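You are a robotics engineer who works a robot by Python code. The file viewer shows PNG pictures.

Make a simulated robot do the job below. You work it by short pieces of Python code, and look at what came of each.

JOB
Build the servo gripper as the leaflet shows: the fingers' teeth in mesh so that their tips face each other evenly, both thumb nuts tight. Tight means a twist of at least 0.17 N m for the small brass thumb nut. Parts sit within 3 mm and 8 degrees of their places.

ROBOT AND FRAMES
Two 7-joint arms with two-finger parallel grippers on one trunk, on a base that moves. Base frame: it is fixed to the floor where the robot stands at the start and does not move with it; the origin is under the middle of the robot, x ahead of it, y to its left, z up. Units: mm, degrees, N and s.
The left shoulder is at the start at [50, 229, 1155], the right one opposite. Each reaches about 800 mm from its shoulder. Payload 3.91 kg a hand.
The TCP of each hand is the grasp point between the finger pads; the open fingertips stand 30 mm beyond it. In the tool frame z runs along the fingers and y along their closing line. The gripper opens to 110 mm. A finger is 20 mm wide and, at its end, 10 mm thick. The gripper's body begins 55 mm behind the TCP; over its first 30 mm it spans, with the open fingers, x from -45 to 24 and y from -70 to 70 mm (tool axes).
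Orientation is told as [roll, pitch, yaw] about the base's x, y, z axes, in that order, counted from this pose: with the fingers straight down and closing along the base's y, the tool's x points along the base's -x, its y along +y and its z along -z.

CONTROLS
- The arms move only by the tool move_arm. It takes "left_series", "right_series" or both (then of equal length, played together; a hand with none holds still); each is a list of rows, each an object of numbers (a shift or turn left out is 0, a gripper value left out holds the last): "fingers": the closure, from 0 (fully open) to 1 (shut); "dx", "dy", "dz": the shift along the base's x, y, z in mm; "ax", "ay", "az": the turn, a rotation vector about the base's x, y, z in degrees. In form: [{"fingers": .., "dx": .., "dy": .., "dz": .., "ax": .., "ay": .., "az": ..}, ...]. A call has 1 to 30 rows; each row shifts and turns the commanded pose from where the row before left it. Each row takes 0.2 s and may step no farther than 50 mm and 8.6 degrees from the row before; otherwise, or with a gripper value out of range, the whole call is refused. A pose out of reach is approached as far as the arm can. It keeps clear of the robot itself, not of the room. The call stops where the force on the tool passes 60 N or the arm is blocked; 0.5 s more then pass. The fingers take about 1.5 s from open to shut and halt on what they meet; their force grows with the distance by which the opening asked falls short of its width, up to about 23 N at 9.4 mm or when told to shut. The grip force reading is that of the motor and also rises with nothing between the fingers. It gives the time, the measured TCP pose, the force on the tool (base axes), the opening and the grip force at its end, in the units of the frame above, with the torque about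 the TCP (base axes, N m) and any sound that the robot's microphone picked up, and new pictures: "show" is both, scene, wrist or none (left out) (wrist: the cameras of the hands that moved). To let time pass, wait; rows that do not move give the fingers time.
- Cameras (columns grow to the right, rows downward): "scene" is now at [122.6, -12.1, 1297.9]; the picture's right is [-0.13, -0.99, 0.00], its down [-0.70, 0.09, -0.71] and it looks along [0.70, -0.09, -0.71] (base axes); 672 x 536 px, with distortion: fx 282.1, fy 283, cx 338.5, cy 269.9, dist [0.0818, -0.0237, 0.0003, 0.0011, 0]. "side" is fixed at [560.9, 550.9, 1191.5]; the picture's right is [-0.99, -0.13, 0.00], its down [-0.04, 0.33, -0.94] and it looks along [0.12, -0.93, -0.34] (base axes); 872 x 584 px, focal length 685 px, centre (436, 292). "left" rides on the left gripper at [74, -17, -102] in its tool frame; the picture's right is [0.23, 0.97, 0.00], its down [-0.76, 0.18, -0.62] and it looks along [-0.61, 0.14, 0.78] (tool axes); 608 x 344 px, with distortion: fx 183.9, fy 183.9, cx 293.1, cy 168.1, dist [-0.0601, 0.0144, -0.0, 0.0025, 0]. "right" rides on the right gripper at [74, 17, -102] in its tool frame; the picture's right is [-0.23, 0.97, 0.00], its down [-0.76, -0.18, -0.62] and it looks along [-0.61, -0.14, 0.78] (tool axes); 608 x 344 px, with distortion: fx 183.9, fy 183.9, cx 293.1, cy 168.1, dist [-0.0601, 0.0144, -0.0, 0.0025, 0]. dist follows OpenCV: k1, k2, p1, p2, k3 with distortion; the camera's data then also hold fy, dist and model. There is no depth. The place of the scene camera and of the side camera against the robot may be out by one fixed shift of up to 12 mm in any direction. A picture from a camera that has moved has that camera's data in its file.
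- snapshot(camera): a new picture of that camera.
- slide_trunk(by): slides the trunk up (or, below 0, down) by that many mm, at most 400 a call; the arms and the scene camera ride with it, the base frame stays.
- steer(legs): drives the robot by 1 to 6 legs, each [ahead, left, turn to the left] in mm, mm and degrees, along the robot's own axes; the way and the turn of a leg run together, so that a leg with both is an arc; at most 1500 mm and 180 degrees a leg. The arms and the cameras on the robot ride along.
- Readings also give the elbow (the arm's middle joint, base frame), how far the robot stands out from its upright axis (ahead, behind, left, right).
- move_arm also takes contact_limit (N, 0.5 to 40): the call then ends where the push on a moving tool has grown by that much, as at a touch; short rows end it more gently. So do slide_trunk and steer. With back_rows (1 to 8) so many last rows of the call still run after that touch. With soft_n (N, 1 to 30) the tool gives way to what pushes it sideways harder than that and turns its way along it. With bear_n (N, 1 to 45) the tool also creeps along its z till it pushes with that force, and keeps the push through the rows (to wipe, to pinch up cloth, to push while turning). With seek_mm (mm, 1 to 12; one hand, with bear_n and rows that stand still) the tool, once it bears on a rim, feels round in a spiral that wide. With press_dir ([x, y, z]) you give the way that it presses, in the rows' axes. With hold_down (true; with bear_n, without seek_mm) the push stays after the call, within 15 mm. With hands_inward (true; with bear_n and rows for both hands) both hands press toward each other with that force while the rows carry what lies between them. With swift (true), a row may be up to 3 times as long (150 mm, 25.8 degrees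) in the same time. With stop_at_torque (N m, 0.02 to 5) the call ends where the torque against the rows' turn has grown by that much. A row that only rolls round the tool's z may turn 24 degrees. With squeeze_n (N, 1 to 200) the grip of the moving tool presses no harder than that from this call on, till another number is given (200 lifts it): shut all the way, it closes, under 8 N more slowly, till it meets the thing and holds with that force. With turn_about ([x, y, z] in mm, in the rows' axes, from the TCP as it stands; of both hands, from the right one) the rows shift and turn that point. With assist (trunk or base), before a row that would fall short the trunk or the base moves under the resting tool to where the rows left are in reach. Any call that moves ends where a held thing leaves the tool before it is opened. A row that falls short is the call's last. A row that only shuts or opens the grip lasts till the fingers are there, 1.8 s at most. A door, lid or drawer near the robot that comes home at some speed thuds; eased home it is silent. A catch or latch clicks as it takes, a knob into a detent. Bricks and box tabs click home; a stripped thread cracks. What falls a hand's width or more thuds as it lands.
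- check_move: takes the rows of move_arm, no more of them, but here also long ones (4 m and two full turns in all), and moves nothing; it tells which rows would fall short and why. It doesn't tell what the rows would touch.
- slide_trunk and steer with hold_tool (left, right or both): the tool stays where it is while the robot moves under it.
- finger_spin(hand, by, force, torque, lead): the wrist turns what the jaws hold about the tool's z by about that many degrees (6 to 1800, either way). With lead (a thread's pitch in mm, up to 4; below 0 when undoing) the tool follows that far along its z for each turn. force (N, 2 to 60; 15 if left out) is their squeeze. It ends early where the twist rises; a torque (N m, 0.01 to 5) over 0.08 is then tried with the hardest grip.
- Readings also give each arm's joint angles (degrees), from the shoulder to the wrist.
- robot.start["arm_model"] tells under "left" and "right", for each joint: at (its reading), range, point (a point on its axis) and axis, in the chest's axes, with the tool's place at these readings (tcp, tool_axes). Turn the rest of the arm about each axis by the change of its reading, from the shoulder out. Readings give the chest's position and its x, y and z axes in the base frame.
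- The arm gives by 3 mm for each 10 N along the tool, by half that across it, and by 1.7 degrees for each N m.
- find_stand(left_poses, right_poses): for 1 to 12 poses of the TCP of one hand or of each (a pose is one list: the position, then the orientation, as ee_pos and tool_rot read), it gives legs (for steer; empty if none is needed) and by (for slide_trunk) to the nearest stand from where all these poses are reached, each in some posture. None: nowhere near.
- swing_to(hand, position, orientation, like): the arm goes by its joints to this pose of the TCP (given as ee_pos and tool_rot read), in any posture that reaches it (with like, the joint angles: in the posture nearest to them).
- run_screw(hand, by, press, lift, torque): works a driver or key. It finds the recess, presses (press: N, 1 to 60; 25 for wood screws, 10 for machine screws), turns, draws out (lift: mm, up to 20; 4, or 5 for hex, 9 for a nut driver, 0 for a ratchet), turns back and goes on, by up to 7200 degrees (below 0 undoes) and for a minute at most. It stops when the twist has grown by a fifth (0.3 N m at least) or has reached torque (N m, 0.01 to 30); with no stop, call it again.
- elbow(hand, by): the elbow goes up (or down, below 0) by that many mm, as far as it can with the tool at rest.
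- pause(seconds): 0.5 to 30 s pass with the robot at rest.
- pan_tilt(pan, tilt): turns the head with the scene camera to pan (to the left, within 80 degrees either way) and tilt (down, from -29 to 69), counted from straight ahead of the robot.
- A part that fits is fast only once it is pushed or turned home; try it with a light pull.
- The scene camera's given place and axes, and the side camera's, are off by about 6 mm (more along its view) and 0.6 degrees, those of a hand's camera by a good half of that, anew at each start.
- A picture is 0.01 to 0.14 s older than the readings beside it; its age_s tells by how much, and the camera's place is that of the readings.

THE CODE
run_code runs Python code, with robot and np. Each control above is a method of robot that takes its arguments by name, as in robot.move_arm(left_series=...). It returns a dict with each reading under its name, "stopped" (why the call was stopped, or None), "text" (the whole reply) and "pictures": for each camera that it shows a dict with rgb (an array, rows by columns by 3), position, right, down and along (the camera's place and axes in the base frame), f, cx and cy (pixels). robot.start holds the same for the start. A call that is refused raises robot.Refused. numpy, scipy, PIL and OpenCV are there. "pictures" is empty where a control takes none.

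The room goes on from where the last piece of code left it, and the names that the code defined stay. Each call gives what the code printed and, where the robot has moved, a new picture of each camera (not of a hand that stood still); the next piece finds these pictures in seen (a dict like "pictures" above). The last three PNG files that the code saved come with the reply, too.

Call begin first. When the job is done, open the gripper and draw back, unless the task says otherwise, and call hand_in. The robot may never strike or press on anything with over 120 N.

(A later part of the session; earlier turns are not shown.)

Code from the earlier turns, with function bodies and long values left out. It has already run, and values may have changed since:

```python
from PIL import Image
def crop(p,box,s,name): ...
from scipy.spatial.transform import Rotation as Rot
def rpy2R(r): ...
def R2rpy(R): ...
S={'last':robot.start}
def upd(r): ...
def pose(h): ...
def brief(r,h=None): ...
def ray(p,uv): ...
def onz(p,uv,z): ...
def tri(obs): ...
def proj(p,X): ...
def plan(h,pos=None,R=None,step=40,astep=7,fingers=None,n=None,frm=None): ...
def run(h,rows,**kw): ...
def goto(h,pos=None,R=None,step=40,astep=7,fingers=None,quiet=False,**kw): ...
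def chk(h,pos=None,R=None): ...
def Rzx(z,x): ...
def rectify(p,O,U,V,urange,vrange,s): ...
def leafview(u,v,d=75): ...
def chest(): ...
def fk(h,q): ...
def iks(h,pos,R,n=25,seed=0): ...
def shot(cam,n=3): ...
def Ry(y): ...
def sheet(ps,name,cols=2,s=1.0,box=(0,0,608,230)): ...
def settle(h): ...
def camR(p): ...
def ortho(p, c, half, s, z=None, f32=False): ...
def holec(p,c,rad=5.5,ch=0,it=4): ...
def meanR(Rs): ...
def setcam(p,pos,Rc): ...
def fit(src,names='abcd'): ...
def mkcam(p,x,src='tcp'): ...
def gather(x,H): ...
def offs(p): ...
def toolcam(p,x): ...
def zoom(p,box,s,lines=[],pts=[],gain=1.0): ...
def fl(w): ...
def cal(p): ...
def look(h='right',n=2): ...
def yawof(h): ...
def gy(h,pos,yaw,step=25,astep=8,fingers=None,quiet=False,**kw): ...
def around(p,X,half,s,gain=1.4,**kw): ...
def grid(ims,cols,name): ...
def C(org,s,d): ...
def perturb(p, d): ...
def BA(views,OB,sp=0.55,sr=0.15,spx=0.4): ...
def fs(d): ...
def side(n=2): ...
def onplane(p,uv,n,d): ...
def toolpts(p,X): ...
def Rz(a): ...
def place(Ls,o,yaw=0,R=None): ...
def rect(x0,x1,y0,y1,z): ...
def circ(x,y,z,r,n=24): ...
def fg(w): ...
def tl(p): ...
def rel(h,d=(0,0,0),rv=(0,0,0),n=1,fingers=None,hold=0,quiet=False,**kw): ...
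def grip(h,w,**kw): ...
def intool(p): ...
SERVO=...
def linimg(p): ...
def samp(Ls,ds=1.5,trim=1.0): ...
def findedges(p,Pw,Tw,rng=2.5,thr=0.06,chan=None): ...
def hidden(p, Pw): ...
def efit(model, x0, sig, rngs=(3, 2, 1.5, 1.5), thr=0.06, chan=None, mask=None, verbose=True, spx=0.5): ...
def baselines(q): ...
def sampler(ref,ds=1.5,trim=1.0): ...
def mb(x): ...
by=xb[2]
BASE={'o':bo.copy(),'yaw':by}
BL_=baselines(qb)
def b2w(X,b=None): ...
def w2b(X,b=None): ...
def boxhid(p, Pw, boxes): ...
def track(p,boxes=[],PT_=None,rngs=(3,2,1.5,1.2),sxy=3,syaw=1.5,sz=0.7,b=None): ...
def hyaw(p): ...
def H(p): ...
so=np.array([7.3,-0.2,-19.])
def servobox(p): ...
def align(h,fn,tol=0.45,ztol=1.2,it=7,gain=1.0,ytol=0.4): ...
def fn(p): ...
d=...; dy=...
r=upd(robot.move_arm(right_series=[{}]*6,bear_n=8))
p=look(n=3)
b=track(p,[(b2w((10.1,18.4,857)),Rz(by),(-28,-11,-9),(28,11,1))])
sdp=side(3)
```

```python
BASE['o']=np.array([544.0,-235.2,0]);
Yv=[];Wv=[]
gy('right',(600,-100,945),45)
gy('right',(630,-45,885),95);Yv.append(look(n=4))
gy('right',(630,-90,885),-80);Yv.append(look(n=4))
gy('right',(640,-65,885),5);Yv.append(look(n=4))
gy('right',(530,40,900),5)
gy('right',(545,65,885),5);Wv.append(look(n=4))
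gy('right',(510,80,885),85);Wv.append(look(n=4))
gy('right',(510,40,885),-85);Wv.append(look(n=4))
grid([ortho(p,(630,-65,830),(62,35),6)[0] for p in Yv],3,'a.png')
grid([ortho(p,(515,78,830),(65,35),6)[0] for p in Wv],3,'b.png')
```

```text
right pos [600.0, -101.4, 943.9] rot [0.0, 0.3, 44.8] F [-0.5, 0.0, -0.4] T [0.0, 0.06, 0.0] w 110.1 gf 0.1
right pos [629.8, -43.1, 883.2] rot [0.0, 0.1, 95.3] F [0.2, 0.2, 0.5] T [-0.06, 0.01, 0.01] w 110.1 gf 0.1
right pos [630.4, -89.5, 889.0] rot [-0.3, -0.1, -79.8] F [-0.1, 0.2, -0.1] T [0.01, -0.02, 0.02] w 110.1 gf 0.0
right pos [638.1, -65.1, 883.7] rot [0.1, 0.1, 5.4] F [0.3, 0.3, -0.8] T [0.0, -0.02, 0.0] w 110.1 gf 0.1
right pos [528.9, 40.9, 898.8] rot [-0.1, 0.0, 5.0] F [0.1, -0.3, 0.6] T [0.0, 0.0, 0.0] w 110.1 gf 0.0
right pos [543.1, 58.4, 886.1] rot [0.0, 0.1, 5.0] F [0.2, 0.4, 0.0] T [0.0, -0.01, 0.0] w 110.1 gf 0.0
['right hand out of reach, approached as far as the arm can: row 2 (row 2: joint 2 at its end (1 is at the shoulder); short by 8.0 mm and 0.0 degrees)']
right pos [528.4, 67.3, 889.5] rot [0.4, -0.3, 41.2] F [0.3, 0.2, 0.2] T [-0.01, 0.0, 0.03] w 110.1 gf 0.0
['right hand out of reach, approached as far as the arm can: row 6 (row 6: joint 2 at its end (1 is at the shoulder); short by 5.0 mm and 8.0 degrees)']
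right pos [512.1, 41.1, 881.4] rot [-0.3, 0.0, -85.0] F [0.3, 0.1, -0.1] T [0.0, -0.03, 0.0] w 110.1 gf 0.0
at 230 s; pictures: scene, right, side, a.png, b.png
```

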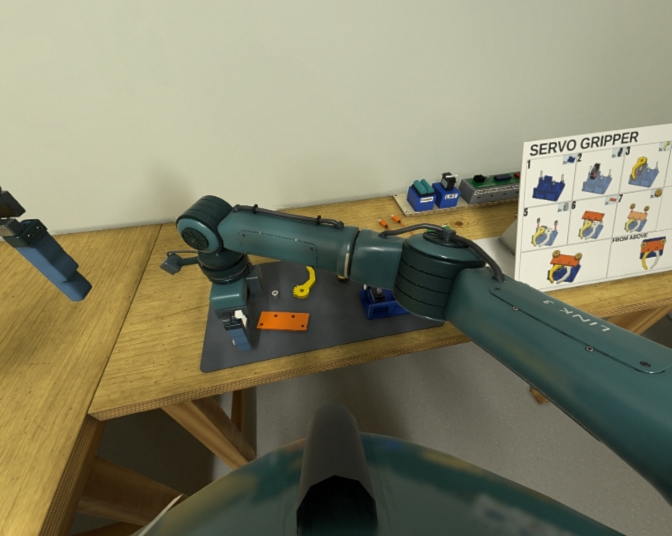

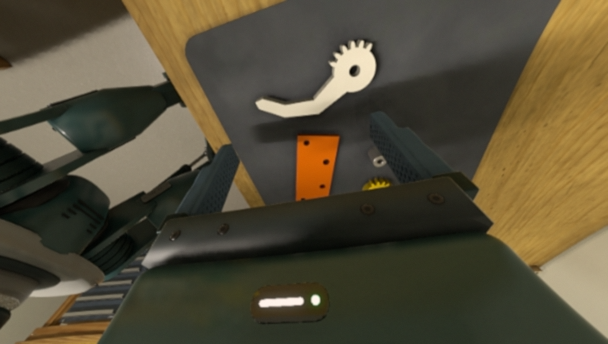

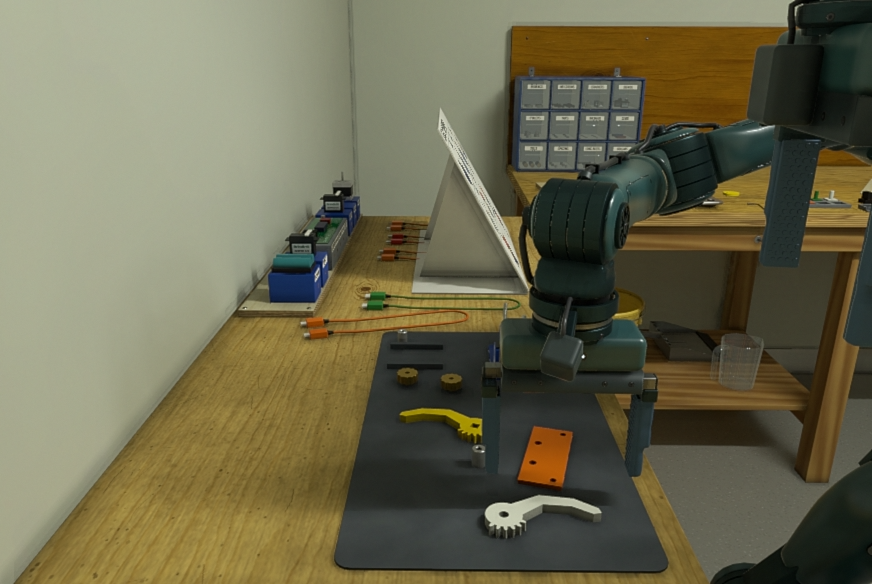

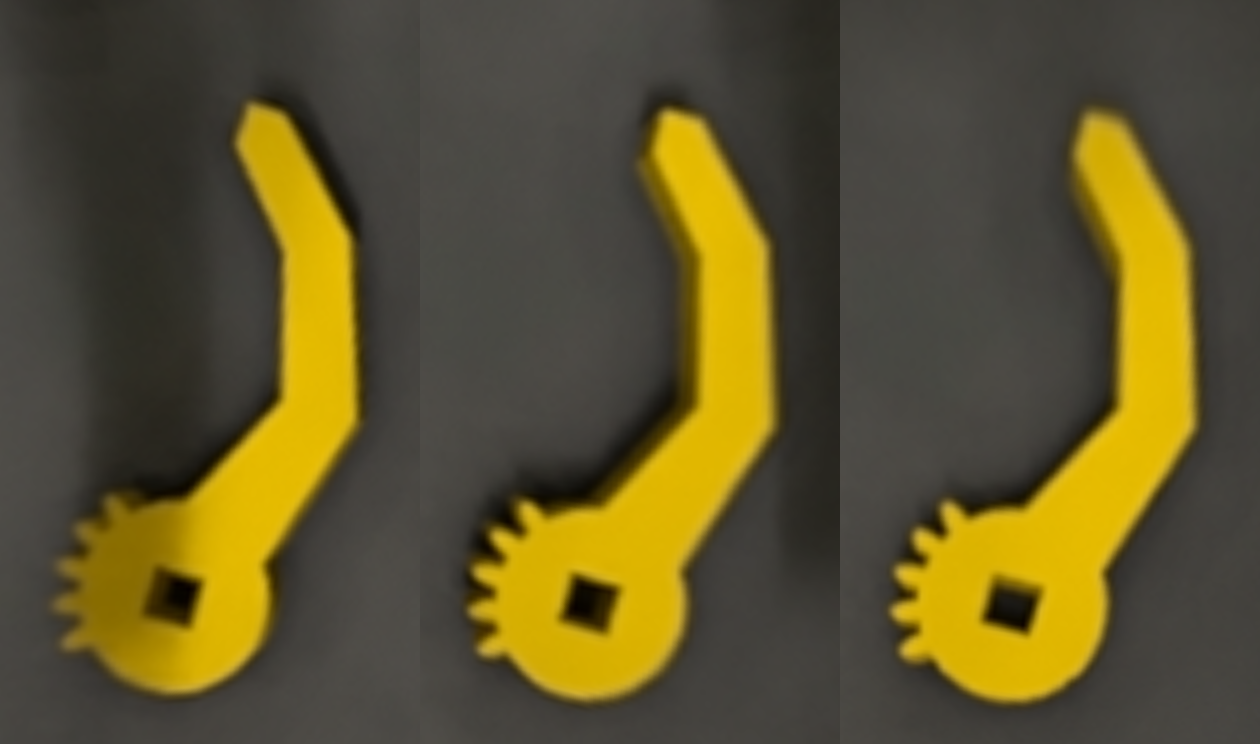

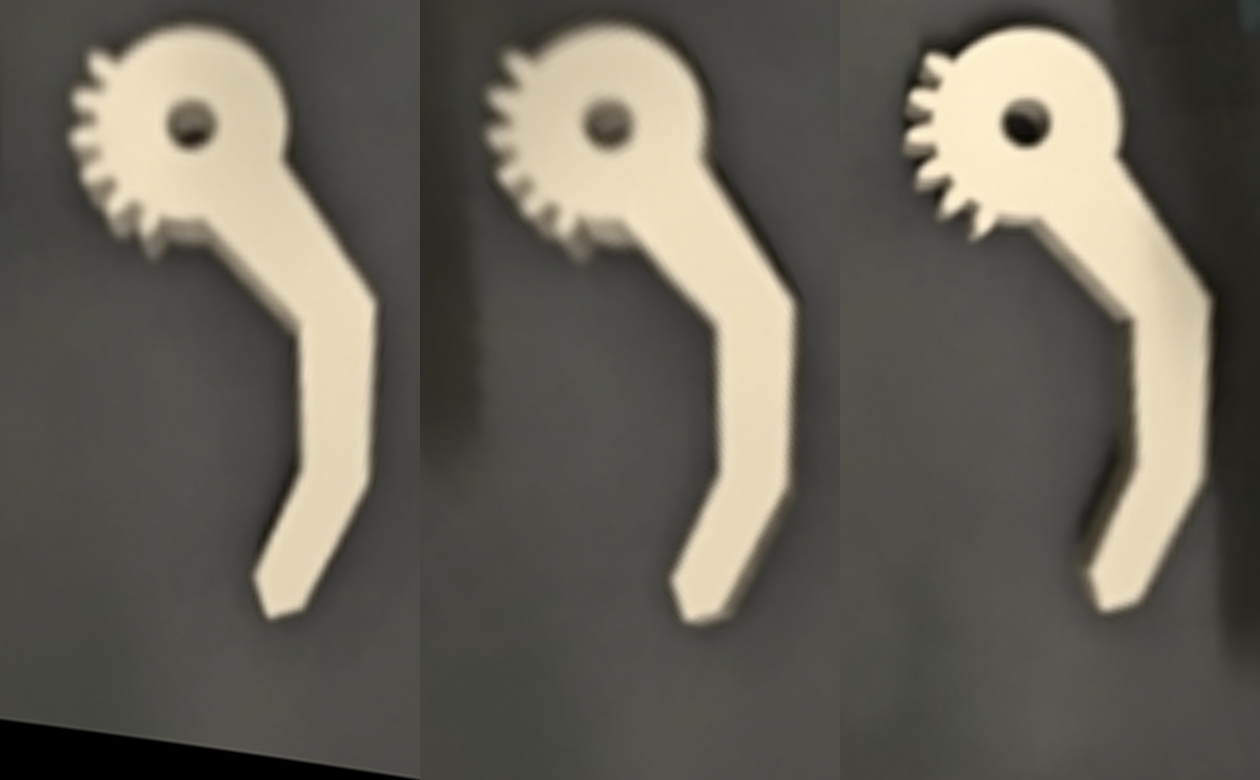

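```python
print(S['last']['right_elbow'],S['last']['right_joint angles'])
gy('right',(540,20,930),-85)
r=gy('right',(600,-90,960),60);print(r['right_elbow'],r['right_joint angles'])
def o2f(pts,c,ang,mir=1,down=False):
    out=[]
    for u,v in pts:
        d=np.array([-(v-c[1]),-(u-c[0])])/6
        a=np.radians(ang);out.append([d@[np.cos(a),np.sin(a)],mir*(d@[-np.sin(a),np.cos(a)])])
    return np.array(out)
arm0=o2f([(265,570),(357,425),(349,245),(287,120),(250,108),(233,152),(281,260),(277,408),(188,512)],(172,605),-16.5);print(arm0.round(1))
def pol(r,a): return np.array([r*np.cos(np.radians(a)),r*np.sin(np.radians(a))])
def fingerlines(q,kind):
    arm=q[:18].reshape(-1,2);rh,rt,wt,wr,hs,hr=q[18:24]
    L=[arm]
    angs=[50,70,90,110,130] if kind=='y' else [40,60,80,100,120,140]
    L.append(np.array([pol(rh,a) for a in np.linspace(angs[-1]+12,296,30)]))
    L.append(np.array([pol(rh,a) for a in np.linspace(10,angs[0]-12,3)]))
    for a in angs:
        e=pol(1,a);n=pol(1,a+90)
        L.append(np.array([e*(rh+0.8)-n*wr,e*rt-n*wt,e*rt+n*wt,e*(rh+0.8)+n*wr]))
    L.append(rect(-hs,hs,-hs,hs,0)[:,:2] if kind=='y' else circ(0,0,0,hr)[:,:2])
    m=1 if kind=='y' else -1
    return [np.c_[l[:,0],m*l[:,1],np.zeros(len(l))] for l in L]
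qf0=np.r_[arm0.ravel(),16,20,0.7,1.7,4.1,4.1]
sy=sampler(fingerlines(qf0,'y'),ds=1.5,trim=0.8);sw_=sampler(fingerlines(qf0,'w'),ds=1.5,trim=0.8)
for p in Yv+Wv: linimg(p)
def mf(x):
    q=x[8:32];Py,Ty=sy(place(fingerlines(q,'y'),x[:3],x[3]));Pw,Tw=sw_(place(fingerlines(q,'w'),x[4:7],x[7]))
    return [(perturb(p,x[32+6*k:38+6*k]),*( (Py,Ty) if k<3 else (Pw,Tw))) for k,p in enumerate(Yv+Wv)]
x0=np.r_[591.3,-58.5,829.5,-16.5,559.6,82,829.5,180+17.5,qf0,np.zeros(36)]
sig=np.r_[2,2,1,2,2,2,1,2,np.full(24,1.0),np.tile([.55,.55,.55,.15,.15,.15],6)]
xf=efit(mf,x0,sig,rngs=(2.5,1.5,1.2),thr=0.15)
print(xf[:8].round(2),xf[8:26].reshape(-1,2).round(1).tolist(),xf[26:32].round(2));print(xf[32:].reshape(-1,6).round(2))
qf=xf[8:32];YL=fingerlines(qf,'y');WL=fingerlines(qf,'w')
cs=[m[0] for m in mf(xf)]
grid([around(cs[1],(630,-65,830),(70,40),6,gain=1,lines=place(YL,xf[:3],xf[3])),around(cs[5],(520,75,830),(70,40),6,gain=1,lines=place(WL,xf[4:7],xf[7]))],1,'a.png')
```

```text
[388.2, -233.8, 1066.0] [72.6, -15.5, -80.5, 56.5, 68.5, -92.4, 155.2]
right pos [539.4, 17.9, 933.2] rot [0.2, 0.2, -85.2] F [-0.1, 0.2, -0.1] T [-0.03, -0.01, 0.0] w 110.1 gf 0.0
right pos [596.4, -88.1, 959.3] rot [0.0, -0.1, 60.4] F [0.9, 0.3, -0.6] T [0.01, 0.0, 0.01] w 110.1 gf 0.2
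[415.8, -331.9, 1124.8] [83.7, 2.3, -80.4, 60.7, 80.0, -94.9, -3.1]
[[ 10.  -13.2]
 [ 37.5 -21. ]
 [ 65.9 -11.2]
 [ 82.9   4.6]
 [ 83.1  11.1]
 [ 75.3  11.7]
 [ 60.3  -1.1]
 [ 36.5  -7.5]
 [ 15.6   1.8]]
edges 1005 median px 0.08
[591.56 -58.58 829.25 -16.53 559.63  81.52 829.04 196.6 ] [[10.1, -12.8], [37.3, -20.8], [65.8, -11.1], [82.6, 5.1], [83.0, 11.2], [75.6, 11.3], [60.7, -1.6], [36.8, -8.2], [15.8, 2.3]] [15.75 19.9   0.82  1.82  4.42  4.39]
[[-0.62  0.07  0.    0.01  0.05 -0.01]
 [ 0.34 -0.07 -0.03 -0.01 -0.02 -0.01]
 [ 0.26  0.01  0.11 -0.   -0.02 -0.  ]
 [-0.06  0.27 -0.01  0.02  0.    0.01]
 [ 0.27 -0.12 -0.37 -0.03  0.01 -0.01]
 [-0.21 -0.12  0.53  0.    0.    0.01]]
at 236 s; pictures: scene, right, side, a.png
```

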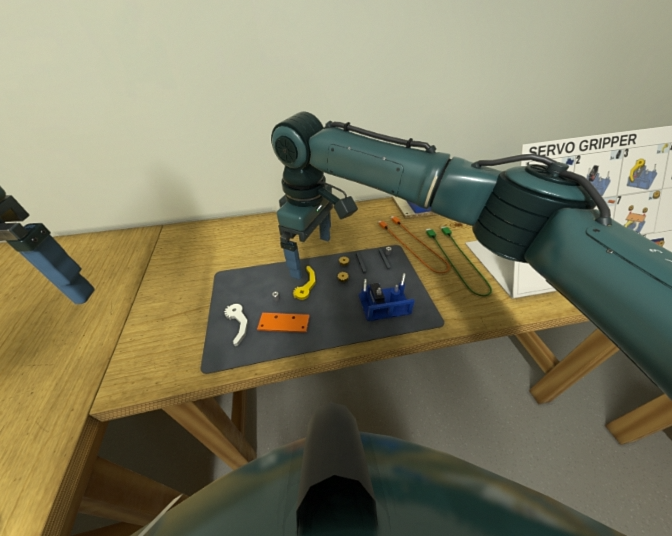

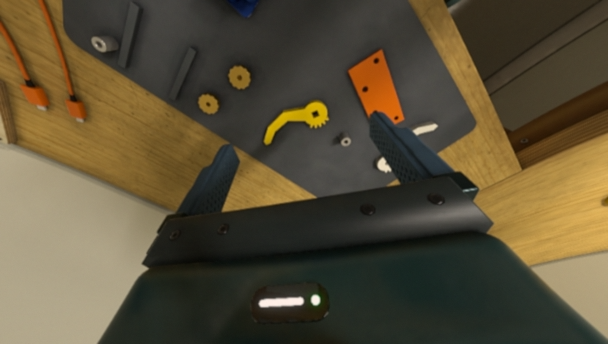

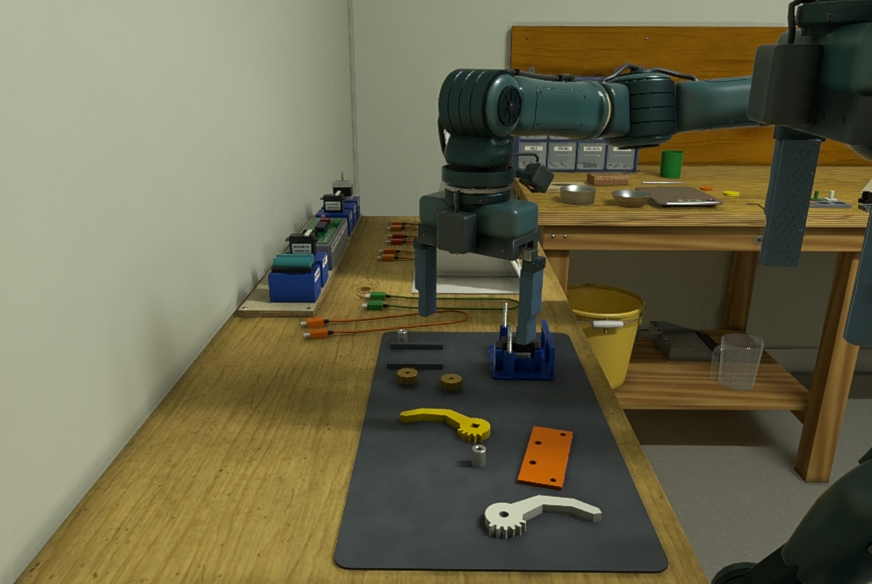

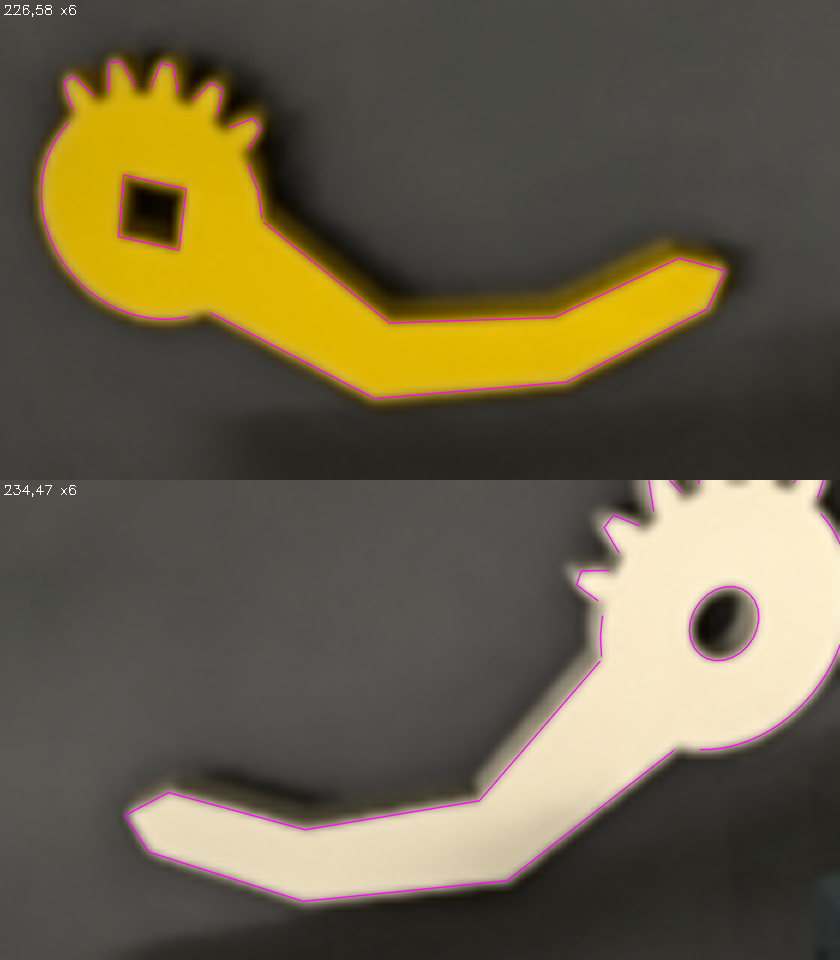

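```python
PY,TY=sy(YL);PW,TW=sw_(WL)
def fitpart(p,PT_,o,yaw,sxy=2.5,sz=0.7,syaw=2,stilt=0.01,rngs=(4,2.5,1.5,1.2),boxes=[],thr=0.15,chan=None):
    P_,T_=PT_
    def RR(x): return Rot.from_rotvec([x[4],x[5],0],degrees=True).as_matrix()@Rz(x[3])
    def m(x):
        R_=RR(x);return [(p,P_@R_.T+x[:3],T_@R_.T)]
    x=efit(m,np.r_[o,yaw,0,0],[sxy,sxy,sz,syaw,stilt,stilt],rngs=rngs,thr=thr,chan=chan,mask=lambda p,Pw:boxhid(p,Pw,boxes))
    return {'o':x[:3],'yaw':x[3],'tilt':x[4:6],'R':RR(x)}
def wrap(a): return (a+180)%360-180
YP={'o':np.array([591.56,-58.58,829.3]),'yaw':-16.53}
gp=YP['o']+Rz(YP['yaw'])@np.r_[pol(2.0,80),0]
gy('right',(gp[0],gp[1],900),153.5,fingers=fg(50))
gy('right',(gp[0],gp[1],868),153.5,step=10)
def fnY(z):
    def fn(p):
        y=fitpart(p,(PY,TY),YP['o'],YP['yaw'],sz=1.0);S['y']=y
        g=y['o']+Rz(y['yaw'])@np.r_[pol(2.0,80),z]
        return g-p['tcp'],wrap(y['yaw']+170-hyaw(p))
    return fn
p,ok=align('right',fnY(33),tol=0.8,ztol=2);y=S['y'];print(y)
Image.fromarray(around(p,y['o']+[25,0,0],(70,70),6,gain=1.2,lines=place(YL,y['o'],y['yaw']))).save('a.png')
```

```text
right pos [595.0, -58.4, 899.0] rot [0.2, -0.1, 153.5] F [0.1, -0.5, 0.8] T [-0.04, -0.02, -0.03] w 50.2 gf 0.1
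right pos [592.6, -55.3, 869.0] rot [-0.3, -0.4, 153.4] F [0.4, 0.0, -1.2] T [0.03, 0.0, -0.01] w 50.2 gf 0.0
edges 163 median px 0.09
0 need [ 0.45 -1.11 -7.  ] 0.06 tcp [592.8 -55.8 869.5]
edges 163 median px 0.08
1 need [0.49 0.11 0.6 ] 0.09 tcp [592.5 -56.6 861.6]
{'o': array([592.11105003, -58.22848489, 829.19315461]), 'yaw': np.float64(-16.51483210135467), 'tilt': array([ 1.50921757e-05, -2.05248850e-05]), 'R': array([[ 9.58746180e-01,  2.84263544e-01, -3.58226822e-07],
       [-2.84263544e-01,  9.58746180e-01, -2.63408157e-07],
       [ 2.68571261e-07,  3.54372390e-07,  1.00000000e+00]])}
at 242 s; pictures: scene, right, side, a.png
```

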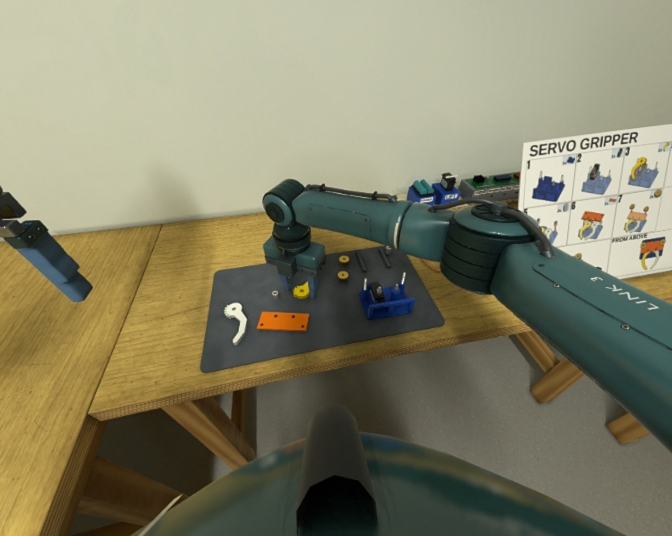

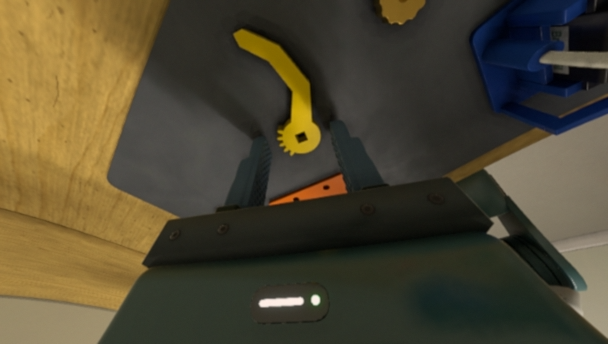

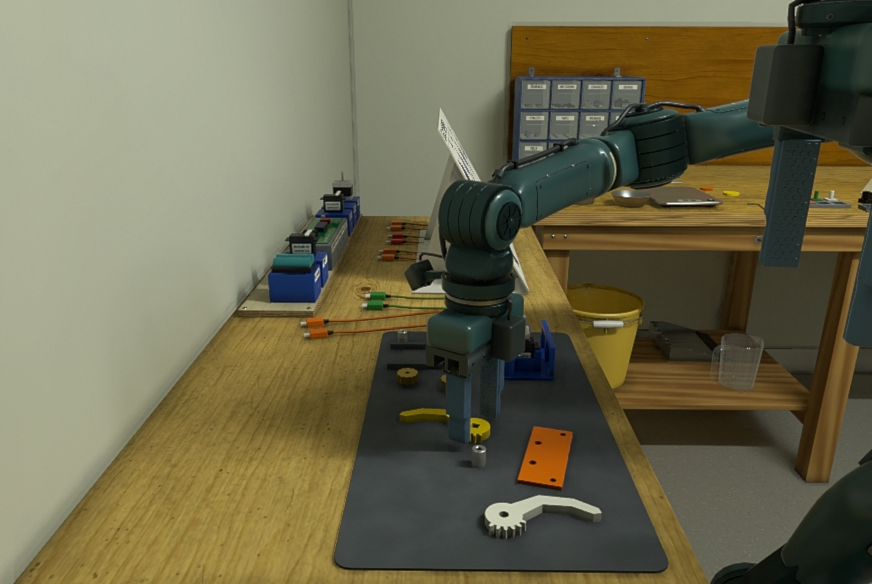

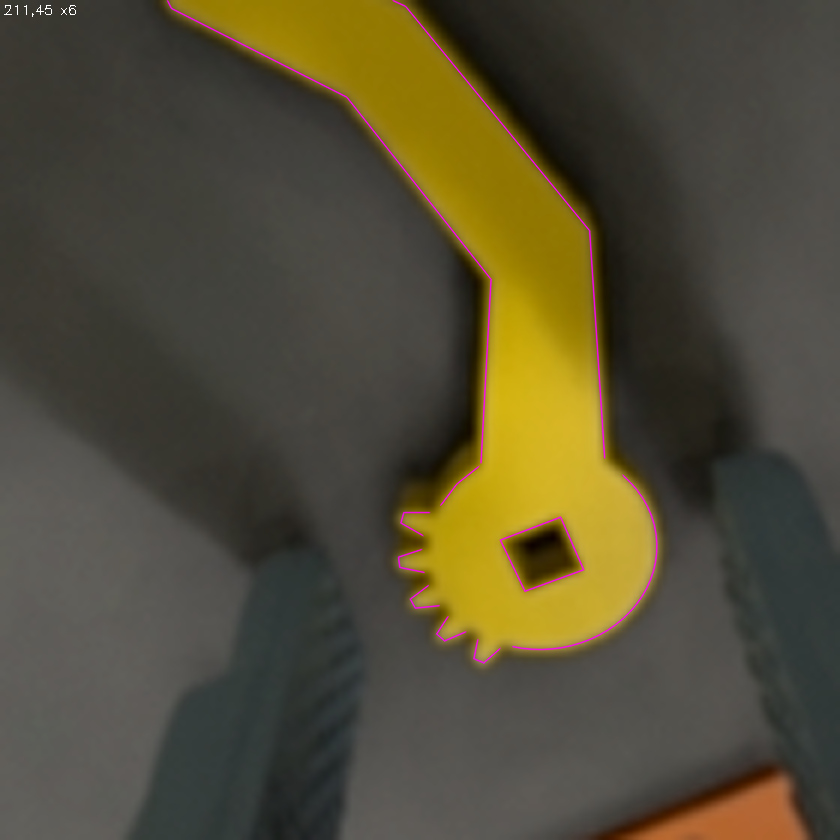

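```python
p,ok=align('right',fnY(23.3),tol=0.8,ztol=0.6,it=5);y=S['y']
grip('right',0,squeeze_n=6)
grip('right',0,squeeze_n=200)
p=look(n=3);y0=fitpart(intool(p),(PY,TY),(0,2,-23.3),-170,sz=0.5);print(y0['o'],y0['yaw'])
rel('right',(0,0,8),n=4);rel('right',(0,0,80),n=4)
p=look(n=3);yh=fitpart(intool(p),(PY,TY),y0['o'],y0['yaw'],sz=0.5,stilt=2);print(yh['o'],yh['yaw'],yh['tilt'])
sdp=side(3)
grid([around(intool(p),yh['o']+[-25,0,0],(60,60),6,gain=1.2,lines=place(YL,yh['o'],R=yh['R'])),around(sdp,p['tcp']+[25,0,-25],(60,60),6)],2,'a.png')
```

```text
edges 163 median px 0.09
0 need [ 0.42  0.14 -9.25] 0.06 tcp [592.6 -56.6 861.7]
right pos [592.3, -55.6, 853.1] rot [-0.3, -0.3, 153.4] F [-0.7, -0.2, -0.5] T [0.01, -0.01, 0.0] w 50.0 gf 0.5
STOPPED: stopped in row 3 (right hand): the force on the tool changed by as much as was asked; the commanded pose now lies on the row's line, as far along as the tool got
edges 163 median px 0.09
1 need [ 0.26  0.34 -0.32] 0.06 tcp [592.4 -55.9 853.2]
right pos [592.2, -55.6, 853.1] rot [-0.3, -0.3, 153.4] F [0.7, -0.6, -0.3] T [0.01, 0.02, -0.01] w 34.6 gf 5.6
right pos [592.2, -55.6, 853.1] rot [-0.3, -0.3, 153.4] F [0.4, 0.1, -0.5] T [-0.01, 0.01, -0.02] w 33.7 gf 22.1
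edges 159 median px 0.09
[ -0.34116514   1.81020587 -23.4751454 ] -169.79171085981068
right pos [593.4, -57.4, 860.5] rot [-0.3, -0.3, 153.4] F [0.6, 0.2, -0.6] T [-0.02, 0.01, -0.02] w 33.7 gf 21.9
right pos [594.2, -56.7, 943.9] rot [-0.3, -0.3, 153.4] F [0.8, -0.2, -0.3] T [0.02, -0.03, -0.05] w 33.7 gf 22.4
edges 113 median px 0.1
[ -0.2570763    1.76896036 -23.48612731] -169.8898791020293 [0.17433826 0.44528576]
at 249 s; pictures: scene, right, side, a.png
```

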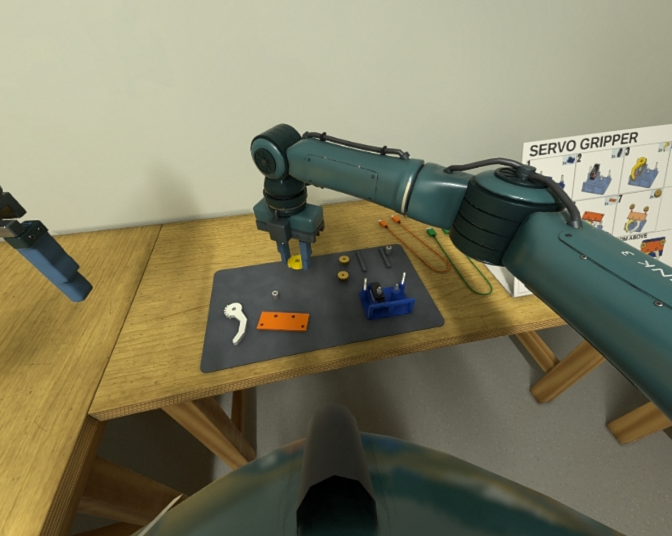

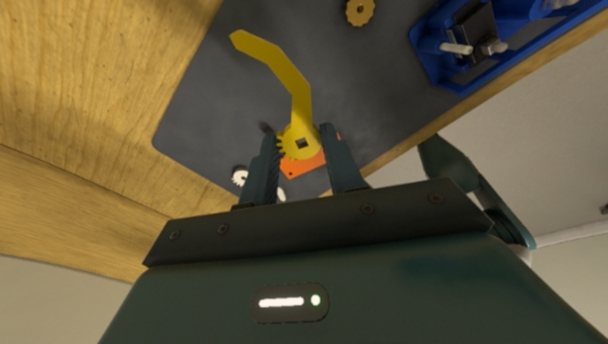

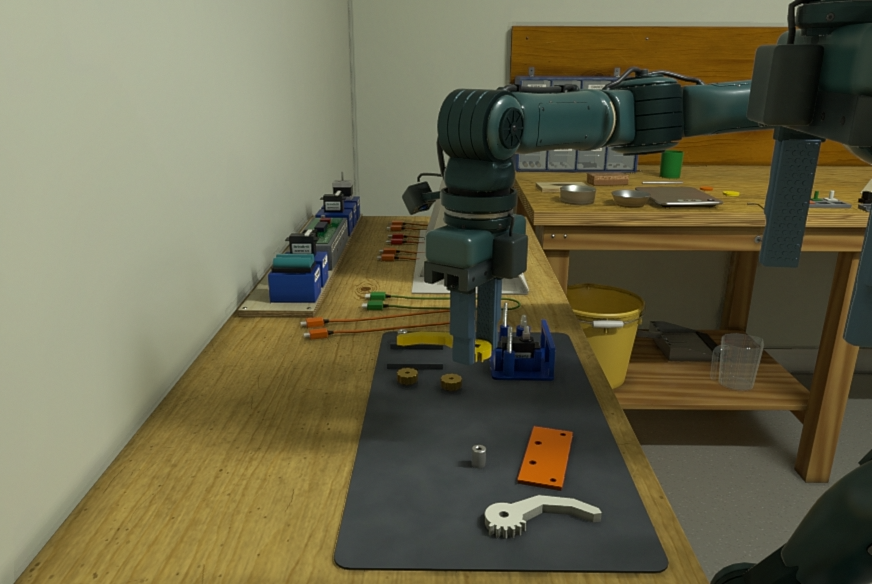

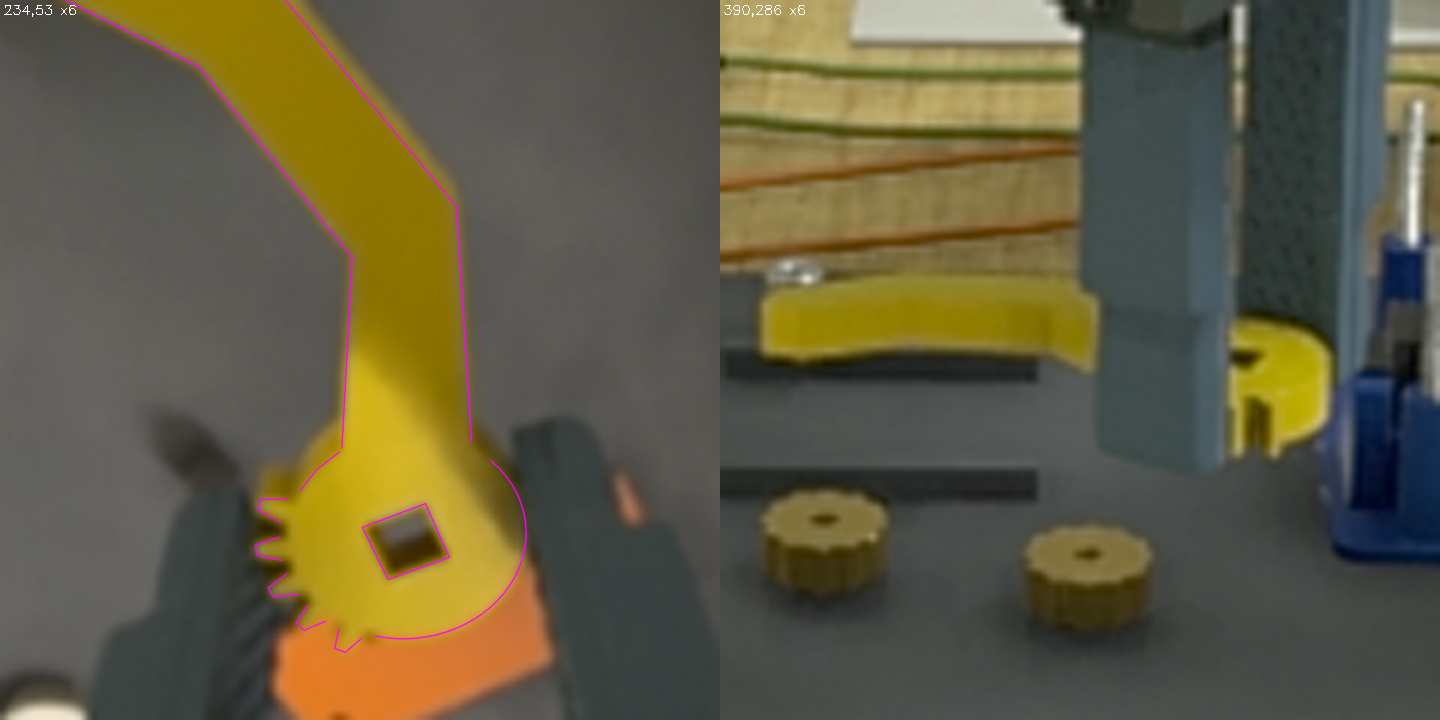

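```python
def partboxes(p,ph,kind):
    o=p['tcp']+H(p)@ph['o'];R_=H(p)@ph['R'];m=1 if kind=='y' else -1
    bx=[(o,R_,(-17,-17 if m>0 else -21,-8),(17,21 if m>0 else 17,0.5))]
    for a,b_,w in [((10,-4),(38,-15),9),((36,-15),(64,-6),8),((62,-7),(84,10),6.5)]:
        a=np.array([a[0],m*a[1],0.]);b_=np.array([b_[0],m*b_[1],0.]);d=b_-a
        bx.append((o+R_@a,R_@Rz(np.degrees(np.arctan2(d[1],d[0]))),(-1,-w,-8),(np.linalg.norm(d)+1,w,0.5)))
    return bx
def seatbox(b=None):
    b=b or BASE;return [(b2w((10.1,18.4,857.5),b),Rz(b['yaw']),(-27.5,-10.5,-8),(27.5,10.5,0.5)),(b2w((10.1,18.4,857.5),b),Rz(b['yaw']),(-20.5,-10.5,-33),(20.5,10.5,0.5))]
SHV=[]
for pos,yaw in [((520,-200,945),165),((545,-175,945),85),((585,-215,945),-4)]:
    gy('right',pos,yaw);p=look(n=3);b=track(p,seatbox()+partboxes(p,yh,'y'));print(b)
    SHV.append((p,b))
SHAFT=lambda u,v,z1,z2:[rect(u-4,u+4,v-4,v+4,z1),circ(u,v,z2,2.5)]
grid([around(p,b2w((0,18.4,868),b),(22,22),11,gain=1.3,lines=place(SHAFT(0,18.2,867.5,877),b['o'],b['yaw'])) for p,b in SHV]+[around(p,b2w((0,-18.4,868),b),(22,22),11,gain=1.3,lines=place([circ(0,-18.4,867.5,4),circ(0,-18.4,877,2.5)],b['o'],b['yaw'])) for p,b in SHV],3,'a.png')
```

```text
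right pos [520.0, -202.0, 942.8] rot [0.1, 0.1, 165.0] F [-0.2, 0.7, -0.1] T [0.01, -0.01, 0.02] w 33.7 gf 22.4
edges 167 median px 0.19
{'o': array([ 5.43961045e+02, -2.36195831e+02,  1.70998107e-01]), 'yaw': np.float64(5.867265245615377)}
right pos [542.4, -174.3, 943.2] rot [0.0, 0.2, 85.2] F [0.3, 0.0, 0.5] T [-0.01, 0.01, 0.02] w 33.7 gf 22.3
edges 137 median px 0.23
{'o': array([ 5.43488846e+02, -2.36640582e+02,  8.51185473e-02]), 'yaw': np.float64(5.630238659911673)}
right pos [588.5, -213.8, 945.8] rot [0.1, 0.1, -4.0] F [-0.6, -0.3, 0.3] T [0.01, 0.03, 0.01] w 33.7 gf 22.4
edges 129 median px 0.29
{'o': array([ 5.43870262e+02, -2.36223051e+02,  2.51830865e-01]), 'yaw': np.float64(5.716045512942912)}
at 258 s; pictures: scene, right, side, a.png
```

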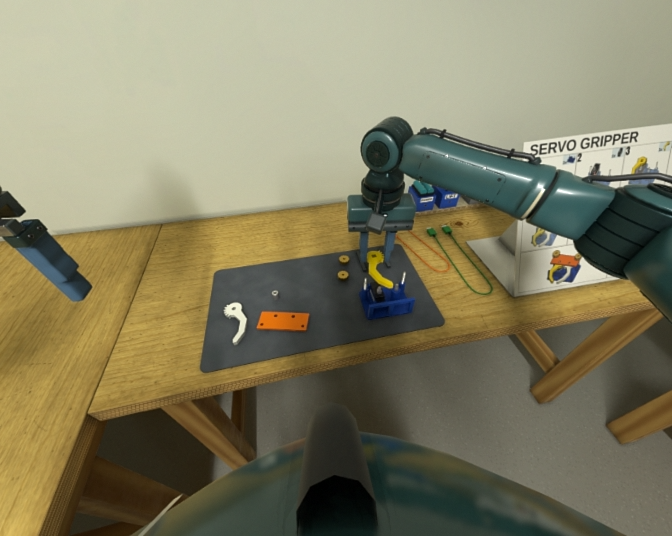

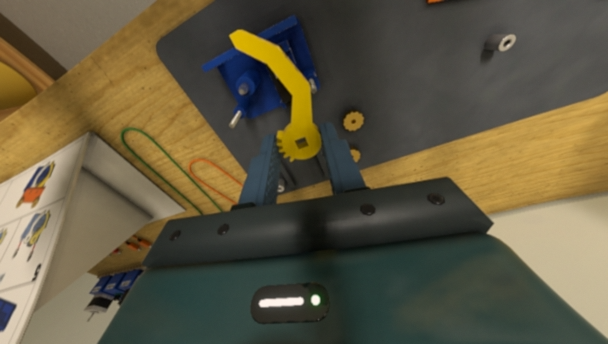

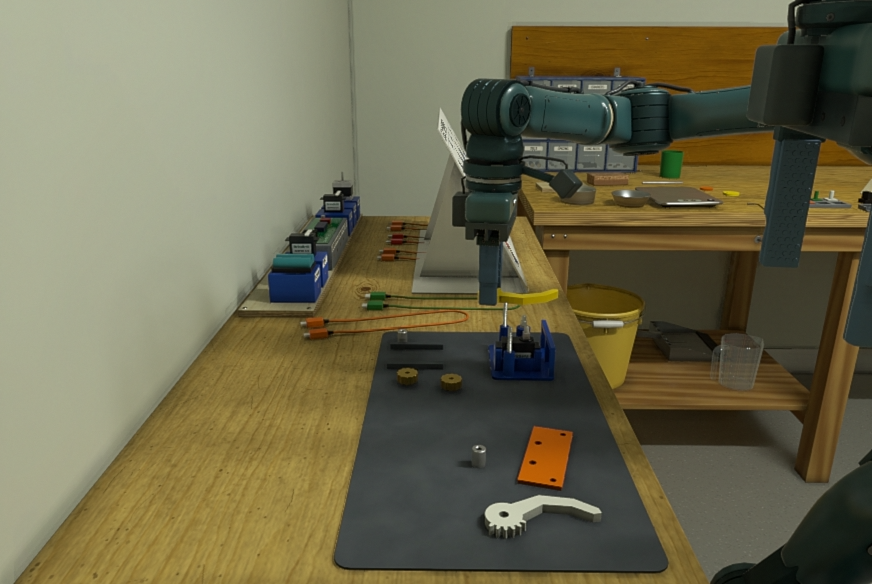

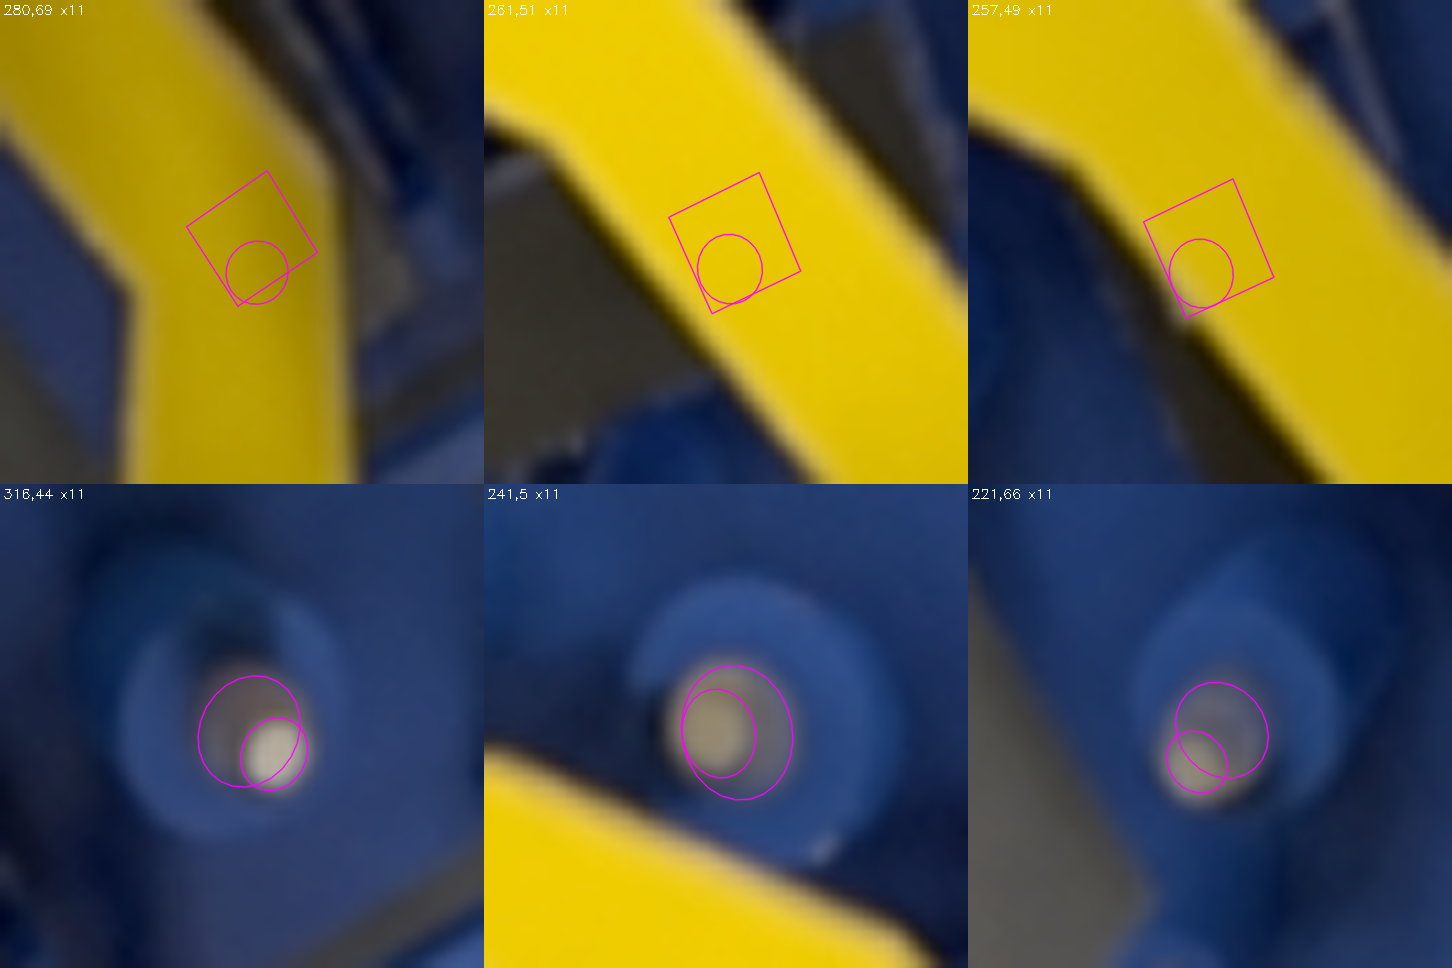

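```python
BASE={'o':np.array([543.8,-236.3,0]),'yaw':5.72}
SHV=[]
for pos,yaw in [((575,-245,935),-4),((545,-150,935),60),((570,-190,935),85)]:
    gy('right',pos,yaw);p=look(n=4);b=track(p,seatbox()+partboxes(p,yh,'y'));print(b)
    SHV.append((p,b))
grid([around(p,b2w((0,18.4,868),b),(22,22),11,gain=1.3,lines=place(SHAFT(0,18.2,867.5,877.5)+SERVO[:0],b['o'],b['yaw'])) for p,b in SHV]+[around(p,b2w((8,18.4,860),b),(44,44),5.5,gain=1.8,lines=place(SERVO[:3],b2w((10,18.2,857.5),b),b['yaw'])) for p,b in SHV],3,'a.png')
```

```text
right pos [572.7, -243.8, 934.9] rot [0.2, 0.1, -4.3] F [0.0, -0.4, -0.2] T [-0.02, -0.02, -0.01] w 33.7 gf 22.7
edges 164 median px 0.34
{'o': array([ 5.43784739e+02, -2.34621897e+02,  1.12824706e-01]), 'yaw': np.float64(5.358103448708357)}
right pos [549.4, -150.6, 935.6] rot [-0.1, -0.2, 60.3] F [-0.5, 0.7, -0.5] T [0.01, 0.02, -0.03] w 33.7 gf 22.2
edges 129 median px 0.27
{'o': array([ 5.45159955e+02, -2.36812080e+02,  4.27200786e-01]), 'yaw': np.float64(5.5452729123373015)}
right pos [569.9, -190.4, 935.1] rot [0.0, 0.1, 84.9] F [-0.1, 0.0, -0.2] T [0.0, -0.01, 0.01] w 33.7 gf 22.7
edges 158 median px 0.12
{'o': array([ 5.43818291e+02, -2.36040114e+02,  3.79463609e-01]), 'yaw': np.float64(5.842700694286561)}
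at 264 s; pictures: scene, right, side, a.png
```

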